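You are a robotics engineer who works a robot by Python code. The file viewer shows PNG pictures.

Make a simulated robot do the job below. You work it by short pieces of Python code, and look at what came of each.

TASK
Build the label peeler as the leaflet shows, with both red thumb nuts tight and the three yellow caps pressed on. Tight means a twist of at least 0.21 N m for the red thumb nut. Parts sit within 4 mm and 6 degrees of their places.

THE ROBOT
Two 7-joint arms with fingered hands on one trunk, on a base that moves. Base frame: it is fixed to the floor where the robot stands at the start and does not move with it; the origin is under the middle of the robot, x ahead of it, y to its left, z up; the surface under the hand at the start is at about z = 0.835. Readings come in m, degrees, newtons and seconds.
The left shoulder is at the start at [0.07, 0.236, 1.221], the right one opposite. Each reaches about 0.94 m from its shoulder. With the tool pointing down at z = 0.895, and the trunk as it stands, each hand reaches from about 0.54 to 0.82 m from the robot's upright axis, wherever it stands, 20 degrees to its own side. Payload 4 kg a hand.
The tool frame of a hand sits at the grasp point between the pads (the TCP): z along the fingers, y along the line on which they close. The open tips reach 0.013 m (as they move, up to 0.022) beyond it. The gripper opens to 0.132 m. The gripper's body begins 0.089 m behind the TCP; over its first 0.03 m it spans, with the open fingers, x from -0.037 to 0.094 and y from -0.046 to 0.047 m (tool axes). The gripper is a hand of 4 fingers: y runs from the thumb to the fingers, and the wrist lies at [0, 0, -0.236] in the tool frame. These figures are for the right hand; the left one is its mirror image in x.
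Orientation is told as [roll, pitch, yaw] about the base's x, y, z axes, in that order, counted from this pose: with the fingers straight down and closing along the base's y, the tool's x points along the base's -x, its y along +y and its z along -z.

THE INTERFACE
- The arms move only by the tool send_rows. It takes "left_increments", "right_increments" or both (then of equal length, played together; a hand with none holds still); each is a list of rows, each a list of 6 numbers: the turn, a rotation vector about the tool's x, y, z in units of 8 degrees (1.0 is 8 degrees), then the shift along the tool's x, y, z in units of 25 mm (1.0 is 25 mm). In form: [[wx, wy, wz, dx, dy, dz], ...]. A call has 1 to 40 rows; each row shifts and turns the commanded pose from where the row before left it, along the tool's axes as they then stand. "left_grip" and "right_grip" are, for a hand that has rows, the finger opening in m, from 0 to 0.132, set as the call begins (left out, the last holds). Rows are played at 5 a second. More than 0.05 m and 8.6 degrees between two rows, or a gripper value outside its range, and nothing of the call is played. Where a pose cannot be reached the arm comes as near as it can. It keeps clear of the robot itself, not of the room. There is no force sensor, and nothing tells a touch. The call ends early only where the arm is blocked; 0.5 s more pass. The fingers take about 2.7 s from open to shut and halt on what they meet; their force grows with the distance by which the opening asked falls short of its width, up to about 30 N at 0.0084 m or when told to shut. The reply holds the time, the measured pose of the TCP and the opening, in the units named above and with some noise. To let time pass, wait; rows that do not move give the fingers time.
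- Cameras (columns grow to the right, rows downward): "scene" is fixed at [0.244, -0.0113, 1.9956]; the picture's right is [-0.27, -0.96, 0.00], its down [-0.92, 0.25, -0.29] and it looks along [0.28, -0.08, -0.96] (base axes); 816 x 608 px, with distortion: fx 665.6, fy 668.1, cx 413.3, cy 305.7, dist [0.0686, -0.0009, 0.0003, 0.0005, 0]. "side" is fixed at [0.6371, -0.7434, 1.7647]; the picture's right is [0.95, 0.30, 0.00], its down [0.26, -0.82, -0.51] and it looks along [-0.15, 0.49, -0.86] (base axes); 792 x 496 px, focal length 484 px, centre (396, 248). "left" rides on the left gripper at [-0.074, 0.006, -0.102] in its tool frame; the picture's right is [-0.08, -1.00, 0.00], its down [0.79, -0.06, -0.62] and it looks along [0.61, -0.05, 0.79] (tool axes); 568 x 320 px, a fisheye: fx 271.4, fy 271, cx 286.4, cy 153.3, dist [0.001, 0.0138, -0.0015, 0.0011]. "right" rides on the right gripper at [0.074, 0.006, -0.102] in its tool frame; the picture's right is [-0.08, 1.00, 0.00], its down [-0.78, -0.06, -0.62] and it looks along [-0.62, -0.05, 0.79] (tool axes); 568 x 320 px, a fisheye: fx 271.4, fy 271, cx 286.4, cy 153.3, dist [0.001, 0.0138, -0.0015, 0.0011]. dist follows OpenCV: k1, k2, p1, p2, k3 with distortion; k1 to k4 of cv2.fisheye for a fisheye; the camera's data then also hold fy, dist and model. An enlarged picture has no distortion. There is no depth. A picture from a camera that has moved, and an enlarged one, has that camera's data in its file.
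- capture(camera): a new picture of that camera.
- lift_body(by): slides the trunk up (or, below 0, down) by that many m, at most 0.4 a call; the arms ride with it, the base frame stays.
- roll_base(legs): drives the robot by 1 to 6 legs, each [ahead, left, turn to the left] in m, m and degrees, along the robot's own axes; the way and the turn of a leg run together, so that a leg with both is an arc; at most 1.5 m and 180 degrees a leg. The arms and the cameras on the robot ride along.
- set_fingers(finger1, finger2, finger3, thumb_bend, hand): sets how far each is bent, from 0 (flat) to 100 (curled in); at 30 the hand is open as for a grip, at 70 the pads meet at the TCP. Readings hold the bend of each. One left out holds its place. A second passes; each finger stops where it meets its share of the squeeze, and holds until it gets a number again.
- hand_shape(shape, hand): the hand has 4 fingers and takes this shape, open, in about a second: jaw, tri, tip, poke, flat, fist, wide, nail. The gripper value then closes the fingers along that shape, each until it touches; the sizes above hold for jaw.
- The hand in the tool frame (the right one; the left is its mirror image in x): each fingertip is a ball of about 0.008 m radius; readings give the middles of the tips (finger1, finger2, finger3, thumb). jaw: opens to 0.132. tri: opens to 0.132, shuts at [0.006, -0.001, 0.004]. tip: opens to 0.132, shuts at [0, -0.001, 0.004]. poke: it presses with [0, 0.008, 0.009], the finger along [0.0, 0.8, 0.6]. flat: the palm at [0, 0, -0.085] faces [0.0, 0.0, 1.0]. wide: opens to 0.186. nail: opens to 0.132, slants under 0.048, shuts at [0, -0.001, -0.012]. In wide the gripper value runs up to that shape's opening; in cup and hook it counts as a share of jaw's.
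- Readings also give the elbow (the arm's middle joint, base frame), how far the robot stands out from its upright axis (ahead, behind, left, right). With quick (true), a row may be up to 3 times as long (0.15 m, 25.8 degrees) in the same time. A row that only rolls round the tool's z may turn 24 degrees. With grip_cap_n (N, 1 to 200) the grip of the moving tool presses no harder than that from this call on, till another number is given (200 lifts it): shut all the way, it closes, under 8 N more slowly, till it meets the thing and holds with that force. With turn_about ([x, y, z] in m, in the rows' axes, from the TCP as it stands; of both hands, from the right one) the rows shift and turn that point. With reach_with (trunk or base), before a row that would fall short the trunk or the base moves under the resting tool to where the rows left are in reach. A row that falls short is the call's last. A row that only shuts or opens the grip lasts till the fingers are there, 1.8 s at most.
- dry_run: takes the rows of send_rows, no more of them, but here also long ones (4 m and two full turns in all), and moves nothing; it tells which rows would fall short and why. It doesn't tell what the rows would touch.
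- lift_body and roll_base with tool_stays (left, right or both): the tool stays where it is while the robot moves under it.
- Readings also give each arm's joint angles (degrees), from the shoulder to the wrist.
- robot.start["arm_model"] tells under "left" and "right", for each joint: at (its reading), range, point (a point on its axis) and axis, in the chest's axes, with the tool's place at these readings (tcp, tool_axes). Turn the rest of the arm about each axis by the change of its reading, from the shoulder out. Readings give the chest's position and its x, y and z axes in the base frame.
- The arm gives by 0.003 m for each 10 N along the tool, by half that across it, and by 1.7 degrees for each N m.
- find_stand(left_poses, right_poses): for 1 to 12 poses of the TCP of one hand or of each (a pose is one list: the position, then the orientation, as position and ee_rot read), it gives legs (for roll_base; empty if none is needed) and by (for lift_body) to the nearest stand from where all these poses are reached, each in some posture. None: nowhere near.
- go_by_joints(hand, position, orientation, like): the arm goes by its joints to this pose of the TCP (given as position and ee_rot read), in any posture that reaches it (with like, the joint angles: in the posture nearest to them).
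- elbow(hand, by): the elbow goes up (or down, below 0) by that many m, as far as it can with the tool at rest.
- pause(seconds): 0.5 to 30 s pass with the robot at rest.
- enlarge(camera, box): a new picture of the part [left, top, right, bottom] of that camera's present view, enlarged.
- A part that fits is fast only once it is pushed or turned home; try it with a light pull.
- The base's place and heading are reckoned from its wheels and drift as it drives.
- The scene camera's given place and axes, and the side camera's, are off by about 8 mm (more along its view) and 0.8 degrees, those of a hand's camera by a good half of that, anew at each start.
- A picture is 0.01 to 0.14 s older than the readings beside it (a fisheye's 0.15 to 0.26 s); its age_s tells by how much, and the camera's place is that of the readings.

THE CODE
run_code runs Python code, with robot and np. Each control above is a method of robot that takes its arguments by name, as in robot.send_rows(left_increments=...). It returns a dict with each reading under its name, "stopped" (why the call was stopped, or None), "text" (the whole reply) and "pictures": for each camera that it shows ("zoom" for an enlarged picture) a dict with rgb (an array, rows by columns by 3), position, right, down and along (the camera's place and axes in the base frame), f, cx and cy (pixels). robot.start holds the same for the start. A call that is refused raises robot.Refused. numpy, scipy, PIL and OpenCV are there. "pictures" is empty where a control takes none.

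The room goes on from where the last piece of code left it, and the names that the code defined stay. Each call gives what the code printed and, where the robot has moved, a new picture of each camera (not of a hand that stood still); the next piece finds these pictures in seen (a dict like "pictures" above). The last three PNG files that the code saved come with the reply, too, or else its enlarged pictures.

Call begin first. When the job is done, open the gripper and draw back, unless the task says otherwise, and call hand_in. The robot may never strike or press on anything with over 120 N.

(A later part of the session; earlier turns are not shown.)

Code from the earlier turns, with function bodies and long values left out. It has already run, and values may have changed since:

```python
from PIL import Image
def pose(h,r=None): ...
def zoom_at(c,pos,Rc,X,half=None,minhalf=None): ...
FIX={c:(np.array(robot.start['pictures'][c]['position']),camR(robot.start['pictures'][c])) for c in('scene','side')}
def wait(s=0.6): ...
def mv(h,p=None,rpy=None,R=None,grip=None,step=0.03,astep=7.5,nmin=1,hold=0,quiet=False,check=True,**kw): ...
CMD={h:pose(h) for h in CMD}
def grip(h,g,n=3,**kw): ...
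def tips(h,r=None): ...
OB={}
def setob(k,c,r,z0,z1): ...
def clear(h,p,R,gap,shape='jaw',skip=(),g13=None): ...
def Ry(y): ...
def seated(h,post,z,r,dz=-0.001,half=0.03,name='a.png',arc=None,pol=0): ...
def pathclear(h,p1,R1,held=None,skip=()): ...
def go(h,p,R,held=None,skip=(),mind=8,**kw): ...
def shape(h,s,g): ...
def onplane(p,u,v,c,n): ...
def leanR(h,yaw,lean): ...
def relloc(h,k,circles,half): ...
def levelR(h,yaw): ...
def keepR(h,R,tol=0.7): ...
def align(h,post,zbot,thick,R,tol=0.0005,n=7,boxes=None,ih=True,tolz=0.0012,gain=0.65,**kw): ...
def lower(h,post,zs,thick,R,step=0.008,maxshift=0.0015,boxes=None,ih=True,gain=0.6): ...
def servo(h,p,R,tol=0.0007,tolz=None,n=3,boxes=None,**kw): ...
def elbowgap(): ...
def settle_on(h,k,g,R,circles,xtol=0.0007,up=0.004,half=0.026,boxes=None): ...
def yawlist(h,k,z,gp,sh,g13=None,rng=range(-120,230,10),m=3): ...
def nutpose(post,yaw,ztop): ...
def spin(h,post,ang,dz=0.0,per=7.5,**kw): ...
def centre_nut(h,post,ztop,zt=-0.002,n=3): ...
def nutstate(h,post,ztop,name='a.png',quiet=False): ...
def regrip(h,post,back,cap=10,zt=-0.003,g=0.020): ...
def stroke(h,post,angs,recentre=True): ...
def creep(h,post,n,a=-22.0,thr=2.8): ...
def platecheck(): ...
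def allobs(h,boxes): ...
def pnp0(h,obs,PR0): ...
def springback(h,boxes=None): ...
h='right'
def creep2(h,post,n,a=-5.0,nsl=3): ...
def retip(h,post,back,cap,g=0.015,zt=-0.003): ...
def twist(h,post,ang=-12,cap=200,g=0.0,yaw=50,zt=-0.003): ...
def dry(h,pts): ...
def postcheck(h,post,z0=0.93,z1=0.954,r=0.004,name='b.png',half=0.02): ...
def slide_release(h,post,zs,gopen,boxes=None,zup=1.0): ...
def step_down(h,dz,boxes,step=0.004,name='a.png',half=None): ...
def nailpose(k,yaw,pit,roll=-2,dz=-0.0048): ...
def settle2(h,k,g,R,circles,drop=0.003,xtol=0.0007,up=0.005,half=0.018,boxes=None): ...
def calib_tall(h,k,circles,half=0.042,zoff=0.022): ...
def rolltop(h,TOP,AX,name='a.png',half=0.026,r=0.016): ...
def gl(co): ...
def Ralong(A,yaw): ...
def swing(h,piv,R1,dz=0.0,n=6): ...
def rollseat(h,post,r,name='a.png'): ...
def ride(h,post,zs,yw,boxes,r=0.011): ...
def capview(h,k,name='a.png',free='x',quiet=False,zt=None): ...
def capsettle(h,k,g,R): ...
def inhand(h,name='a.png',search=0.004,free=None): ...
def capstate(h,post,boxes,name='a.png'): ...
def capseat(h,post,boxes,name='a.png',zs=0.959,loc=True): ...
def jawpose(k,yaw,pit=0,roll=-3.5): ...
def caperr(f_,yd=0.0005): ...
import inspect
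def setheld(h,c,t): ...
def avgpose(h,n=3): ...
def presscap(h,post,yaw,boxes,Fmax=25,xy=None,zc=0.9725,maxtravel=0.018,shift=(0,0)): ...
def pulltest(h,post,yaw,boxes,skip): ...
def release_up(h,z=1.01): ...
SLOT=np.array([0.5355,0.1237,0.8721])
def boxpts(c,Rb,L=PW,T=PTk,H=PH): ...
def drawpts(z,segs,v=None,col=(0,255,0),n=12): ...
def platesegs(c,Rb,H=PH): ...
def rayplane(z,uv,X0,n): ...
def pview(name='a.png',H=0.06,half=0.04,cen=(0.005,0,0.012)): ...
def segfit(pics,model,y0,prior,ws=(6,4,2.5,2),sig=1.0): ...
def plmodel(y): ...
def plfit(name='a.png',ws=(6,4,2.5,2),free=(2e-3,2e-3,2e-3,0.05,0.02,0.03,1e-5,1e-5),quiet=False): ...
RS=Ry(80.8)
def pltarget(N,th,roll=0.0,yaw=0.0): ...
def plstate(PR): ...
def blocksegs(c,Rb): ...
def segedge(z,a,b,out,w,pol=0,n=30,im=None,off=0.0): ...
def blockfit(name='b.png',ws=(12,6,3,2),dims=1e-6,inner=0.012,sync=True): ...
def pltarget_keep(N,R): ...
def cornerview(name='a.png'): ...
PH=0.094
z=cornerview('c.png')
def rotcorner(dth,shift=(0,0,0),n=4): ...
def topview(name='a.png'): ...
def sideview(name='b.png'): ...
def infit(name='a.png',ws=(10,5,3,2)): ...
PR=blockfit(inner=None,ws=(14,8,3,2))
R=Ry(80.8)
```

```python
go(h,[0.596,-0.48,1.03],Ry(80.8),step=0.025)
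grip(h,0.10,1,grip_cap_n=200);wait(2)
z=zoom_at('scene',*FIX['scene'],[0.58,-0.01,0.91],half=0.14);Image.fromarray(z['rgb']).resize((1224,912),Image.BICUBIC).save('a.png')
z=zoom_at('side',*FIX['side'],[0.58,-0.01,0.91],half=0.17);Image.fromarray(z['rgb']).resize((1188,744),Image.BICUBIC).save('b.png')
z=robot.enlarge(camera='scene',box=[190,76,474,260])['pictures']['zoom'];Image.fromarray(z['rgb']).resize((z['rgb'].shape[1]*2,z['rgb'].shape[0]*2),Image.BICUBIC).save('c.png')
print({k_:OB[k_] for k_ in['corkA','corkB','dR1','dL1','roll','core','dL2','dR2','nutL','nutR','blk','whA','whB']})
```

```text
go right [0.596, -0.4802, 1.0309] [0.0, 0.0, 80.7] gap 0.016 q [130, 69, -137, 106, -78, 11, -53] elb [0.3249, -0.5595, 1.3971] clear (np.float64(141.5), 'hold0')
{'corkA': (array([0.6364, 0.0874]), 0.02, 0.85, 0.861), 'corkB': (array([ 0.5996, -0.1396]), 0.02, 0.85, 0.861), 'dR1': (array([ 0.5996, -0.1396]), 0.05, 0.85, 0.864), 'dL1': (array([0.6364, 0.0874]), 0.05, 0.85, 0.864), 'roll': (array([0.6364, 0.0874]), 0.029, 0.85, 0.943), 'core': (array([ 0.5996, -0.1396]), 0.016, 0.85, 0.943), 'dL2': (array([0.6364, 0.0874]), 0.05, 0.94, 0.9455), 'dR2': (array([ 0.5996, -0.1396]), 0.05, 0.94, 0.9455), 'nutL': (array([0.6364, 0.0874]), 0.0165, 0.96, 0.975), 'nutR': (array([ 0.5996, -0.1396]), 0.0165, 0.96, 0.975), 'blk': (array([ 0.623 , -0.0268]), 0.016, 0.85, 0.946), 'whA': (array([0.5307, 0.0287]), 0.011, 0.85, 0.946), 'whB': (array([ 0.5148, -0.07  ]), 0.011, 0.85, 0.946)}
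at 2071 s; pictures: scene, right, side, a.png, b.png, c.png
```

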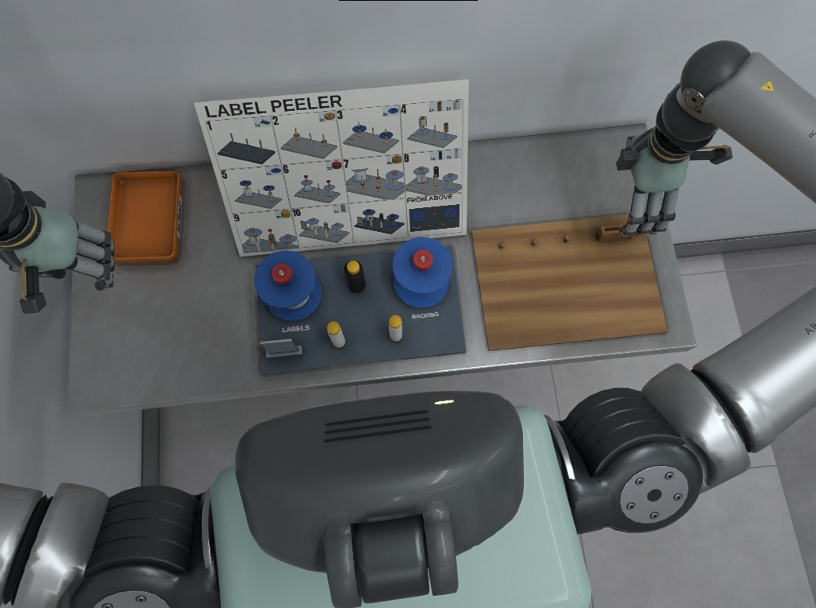

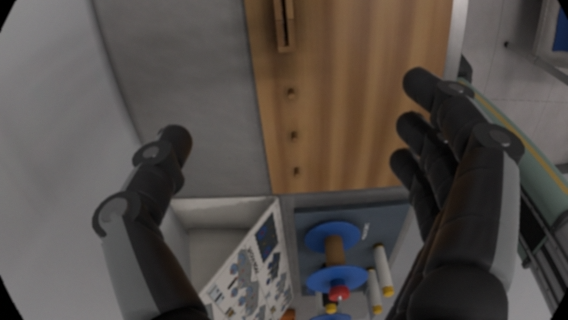

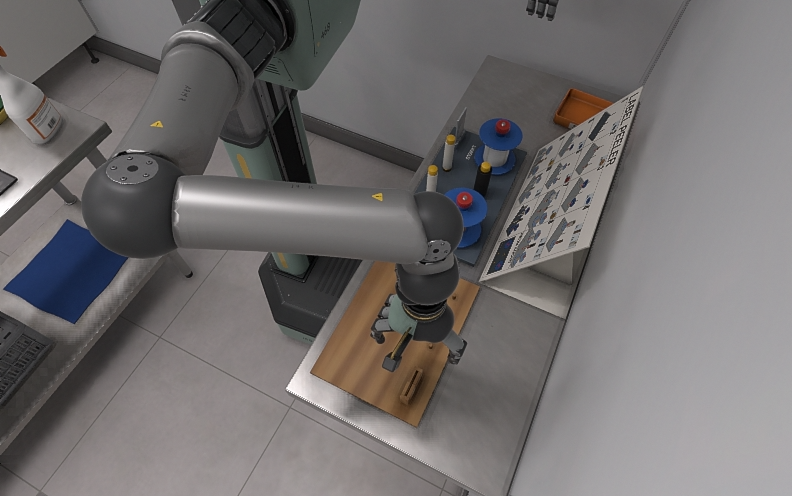

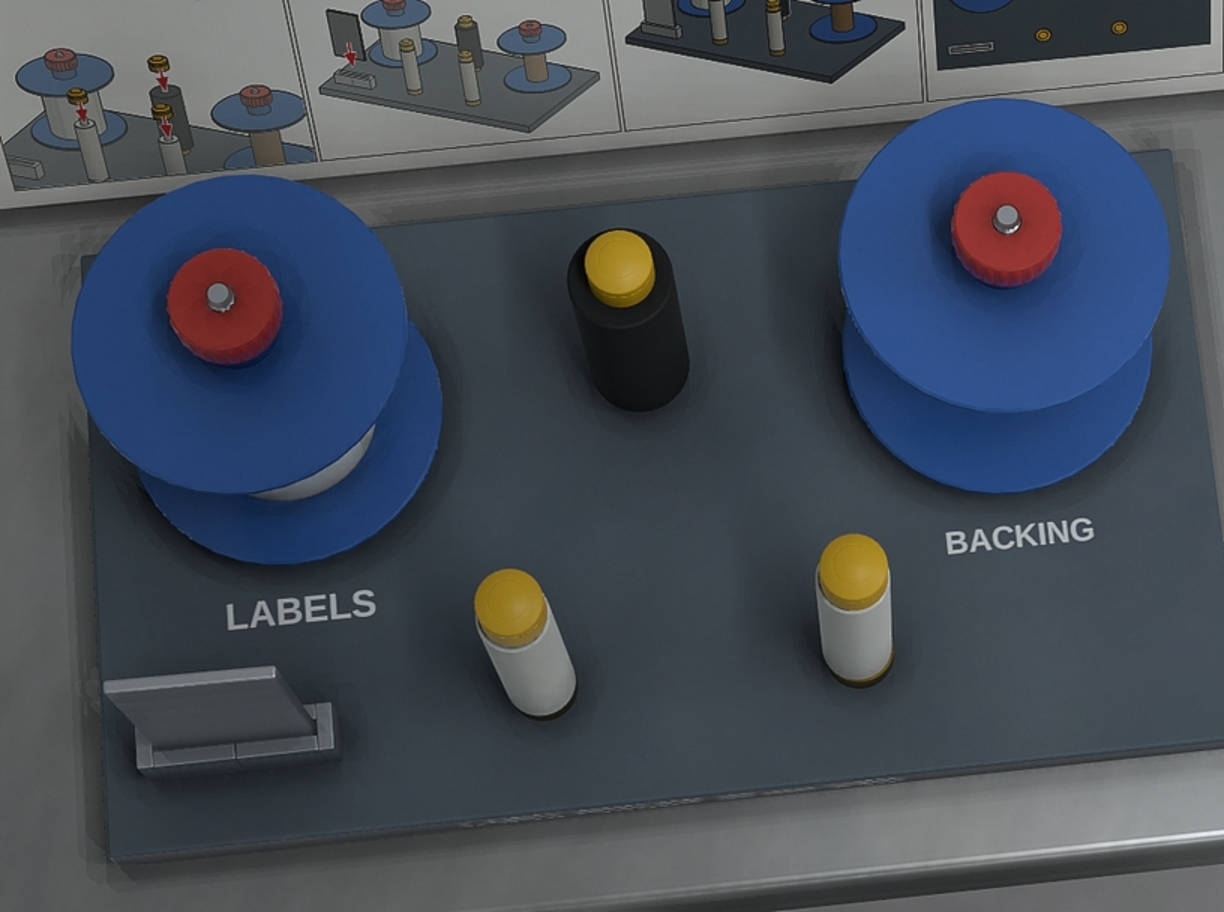

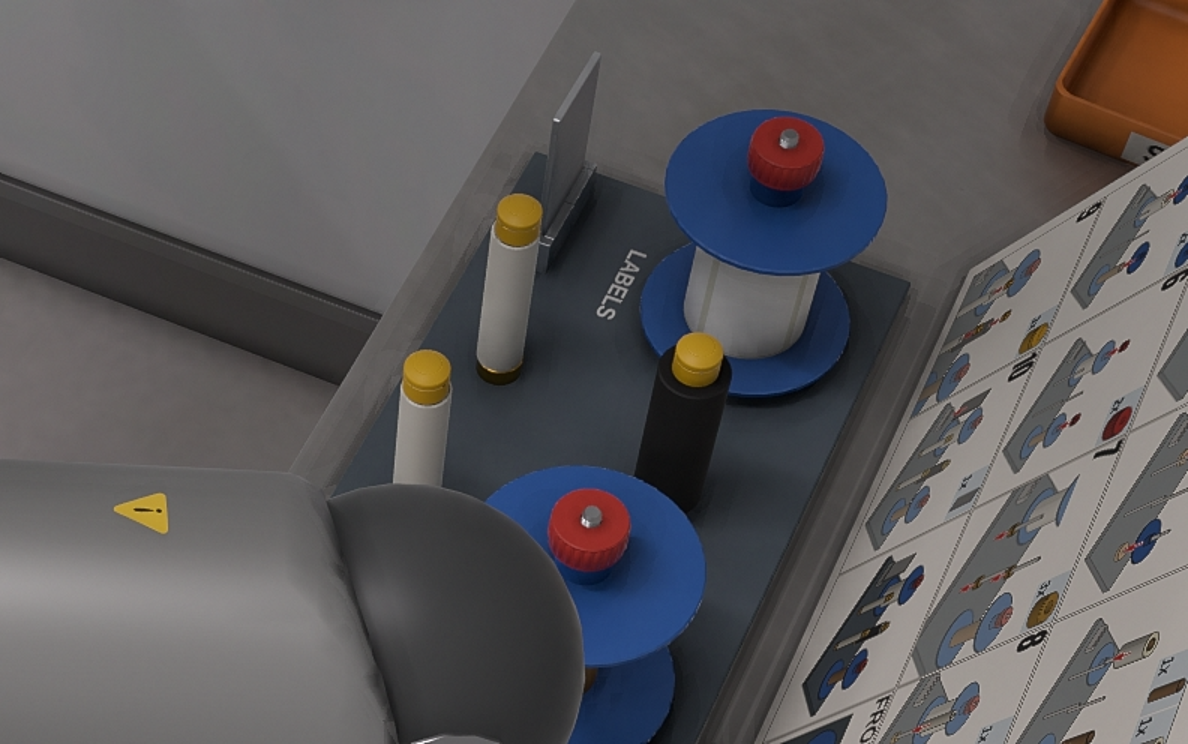

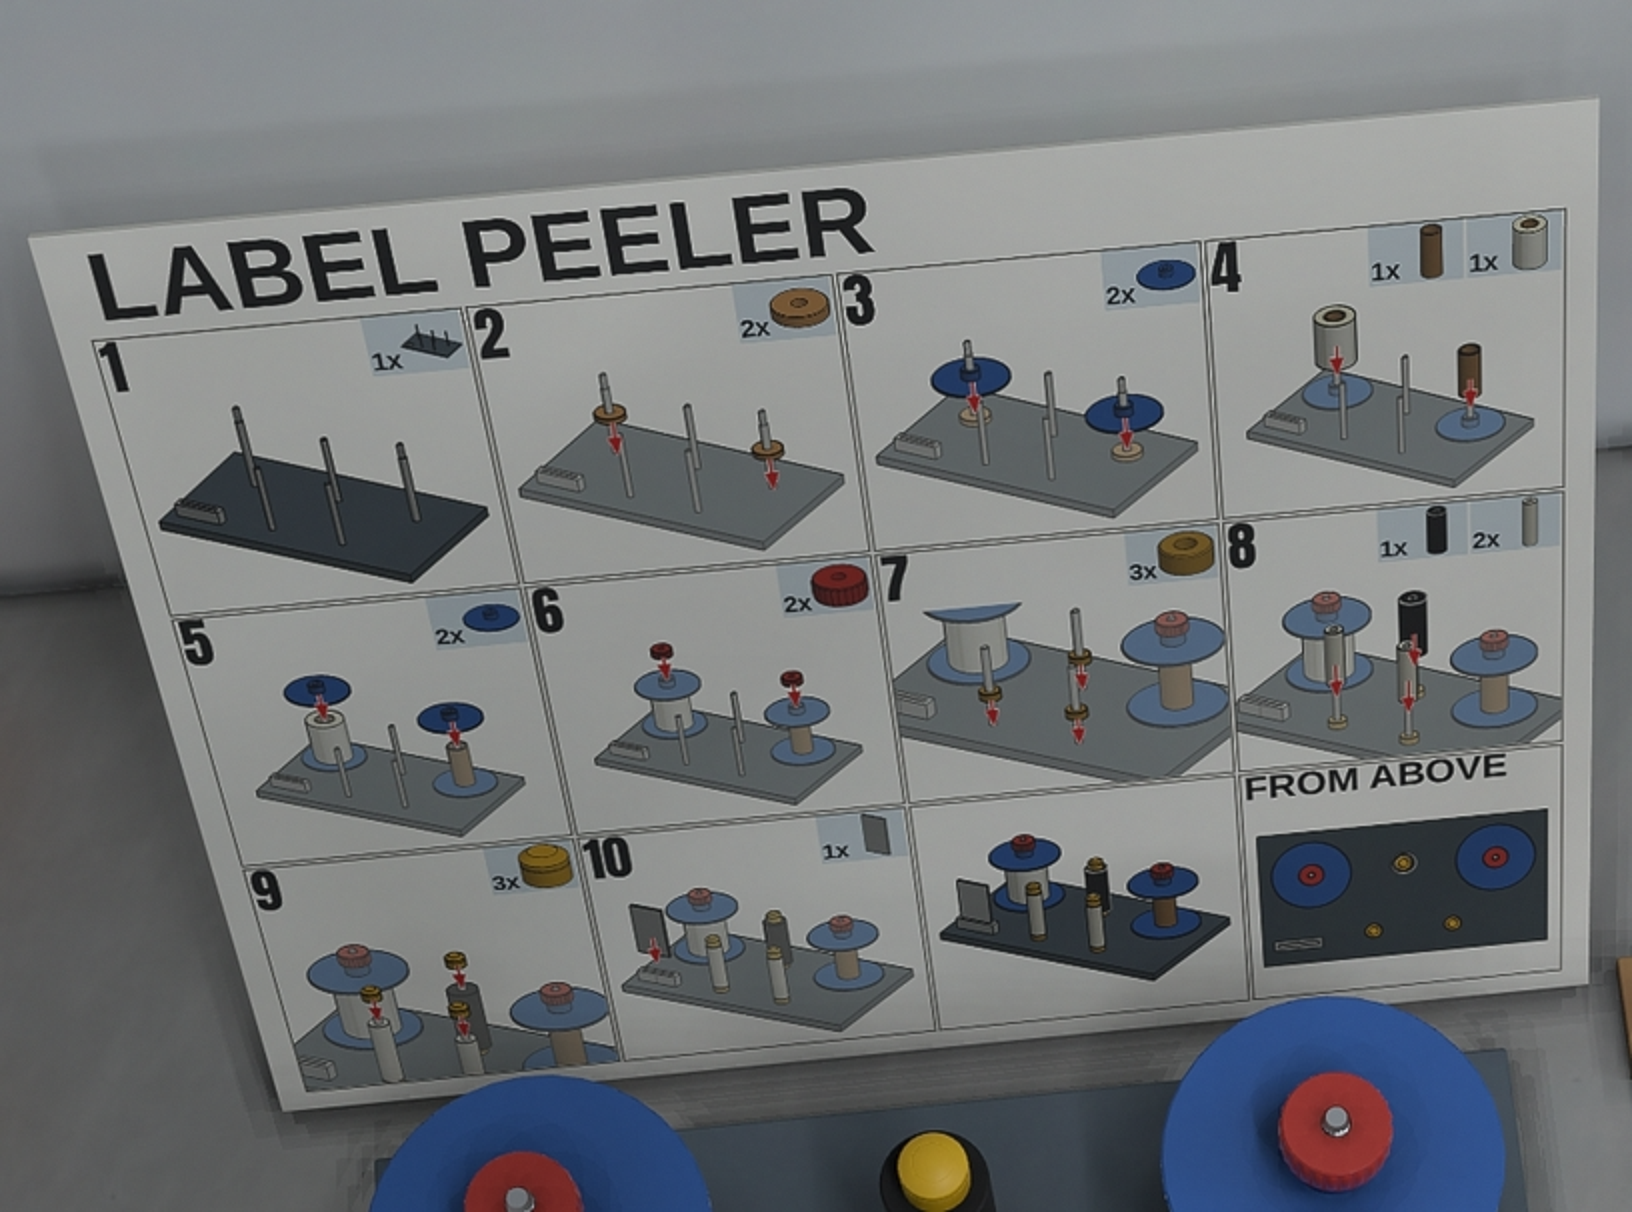

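```python
robot.send_rows(left_increments=[[0]*6]*3,left_grip=0.09)
robot.pause(seconds=3)
ims=[]
for c_ in('scene','side'):
    z=zoom_at(c_,*FIX[c_],SLOT+[0,0,0.035],half=0.055)
    B=boxpts(SLOT+RS@[0,0,0.0204-PH],RS,H=0.0736)
    segs=[(B[1,s,0],B[-1,s,0]) for s in(-1,1)]+[(B[i,s,0],B[i,s,1]) for s in(-1,1) for i in(-1,1)]
    v=drawpts(z,segs,n=3);H_,W_=v.shape[:2];ims.append(np.array(Image.fromarray(v[H_//2-200:H_//2+200,W_//2-200:W_//2+200]).resize((800,800),Image.BICUBIC)))
Image.fromarray(np.hstack(ims)).save('a.png')
s0=robot.start['pictures']['scene']['rgb'];s1=robot.capture(camera='scene')['pictures']['scene']['rgb']
Image.fromarray(np.vstack([s0[60:430],s1[60:430]])).save('b.png')
s0=robot.start['pictures']['side']['rgb'];s1=robot.capture(camera='side')['pictures']['side']['rgb']
Image.fromarray(np.vstack([s0,s1])).save('c.png')
```

```text
at 2076 s; pictures: scene, left, side, a.png, b.png, c.png
```

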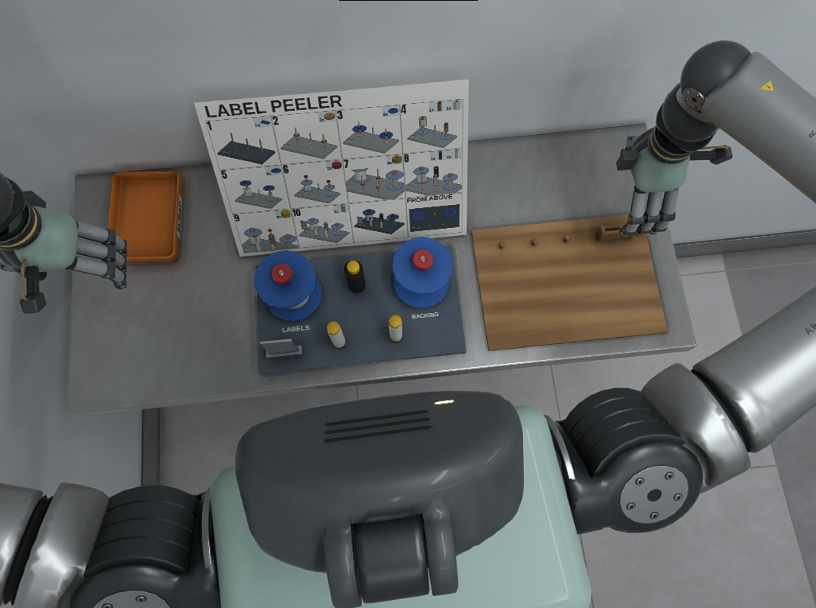

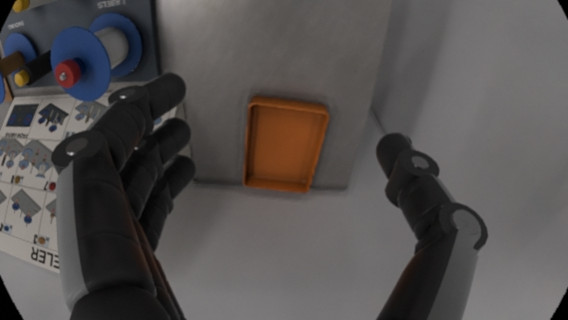

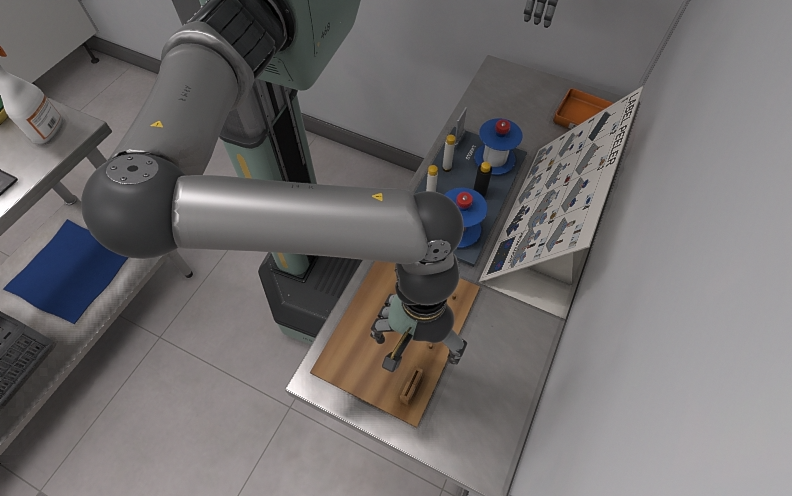

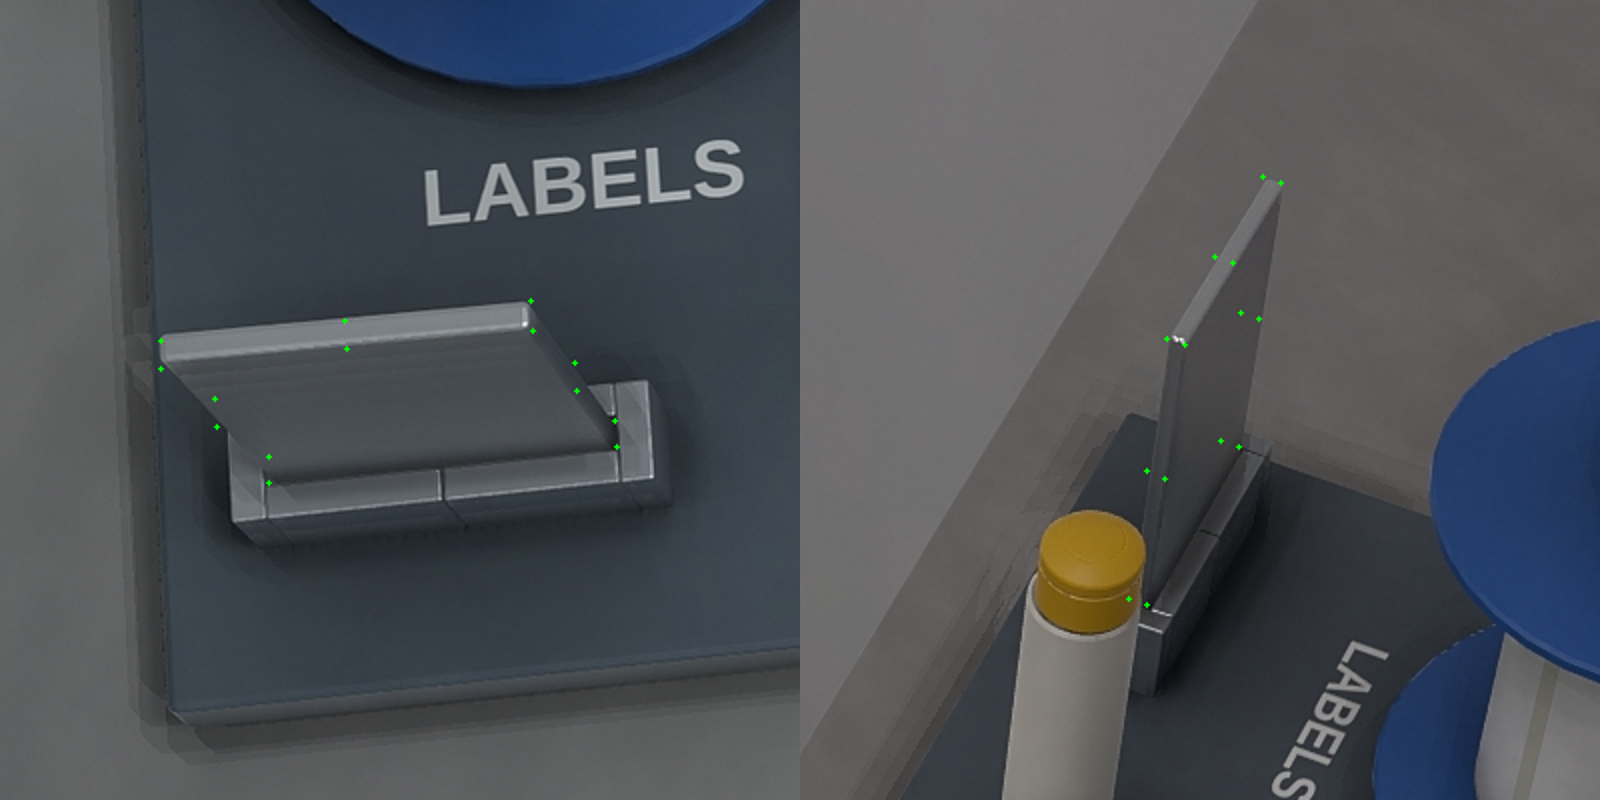

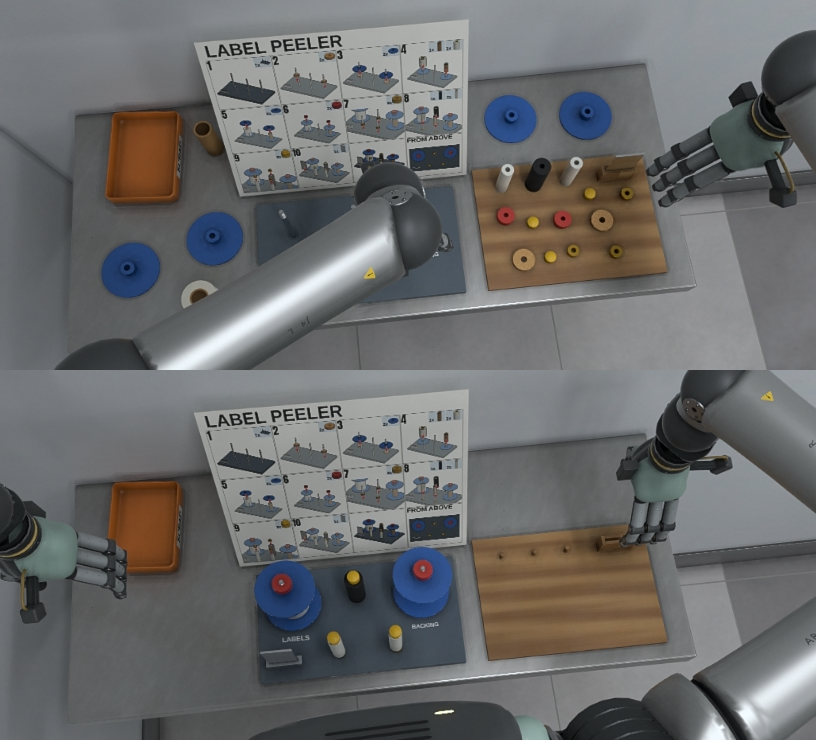

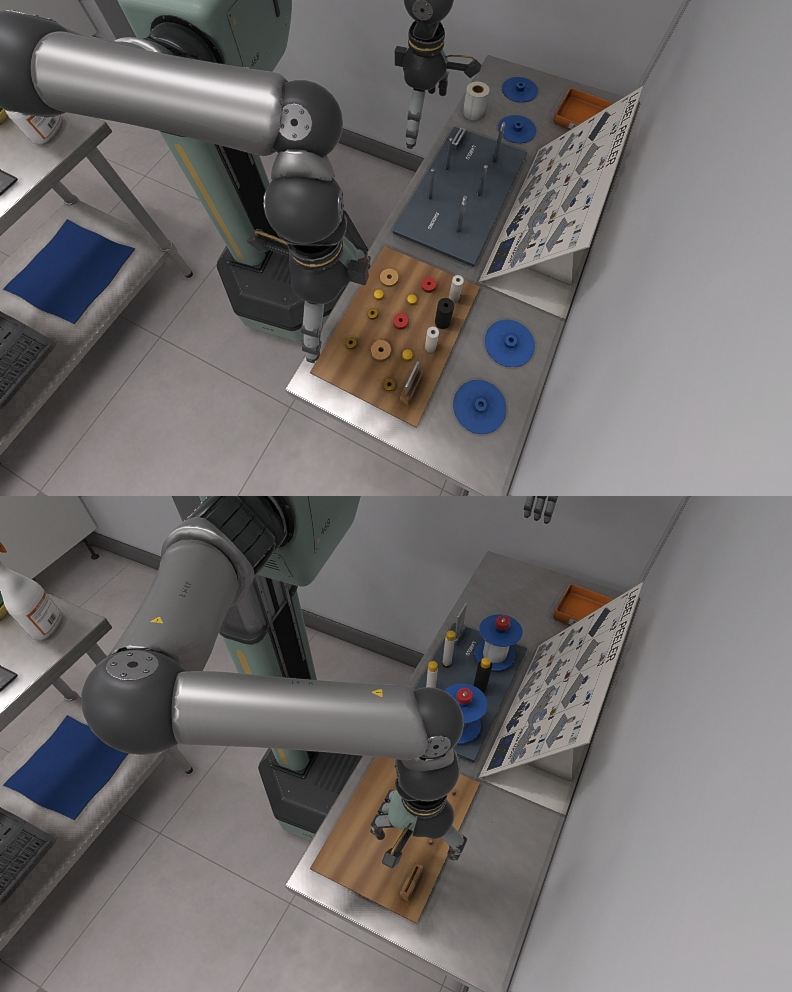

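Request:
hand_in()

```text
Handed in.
```

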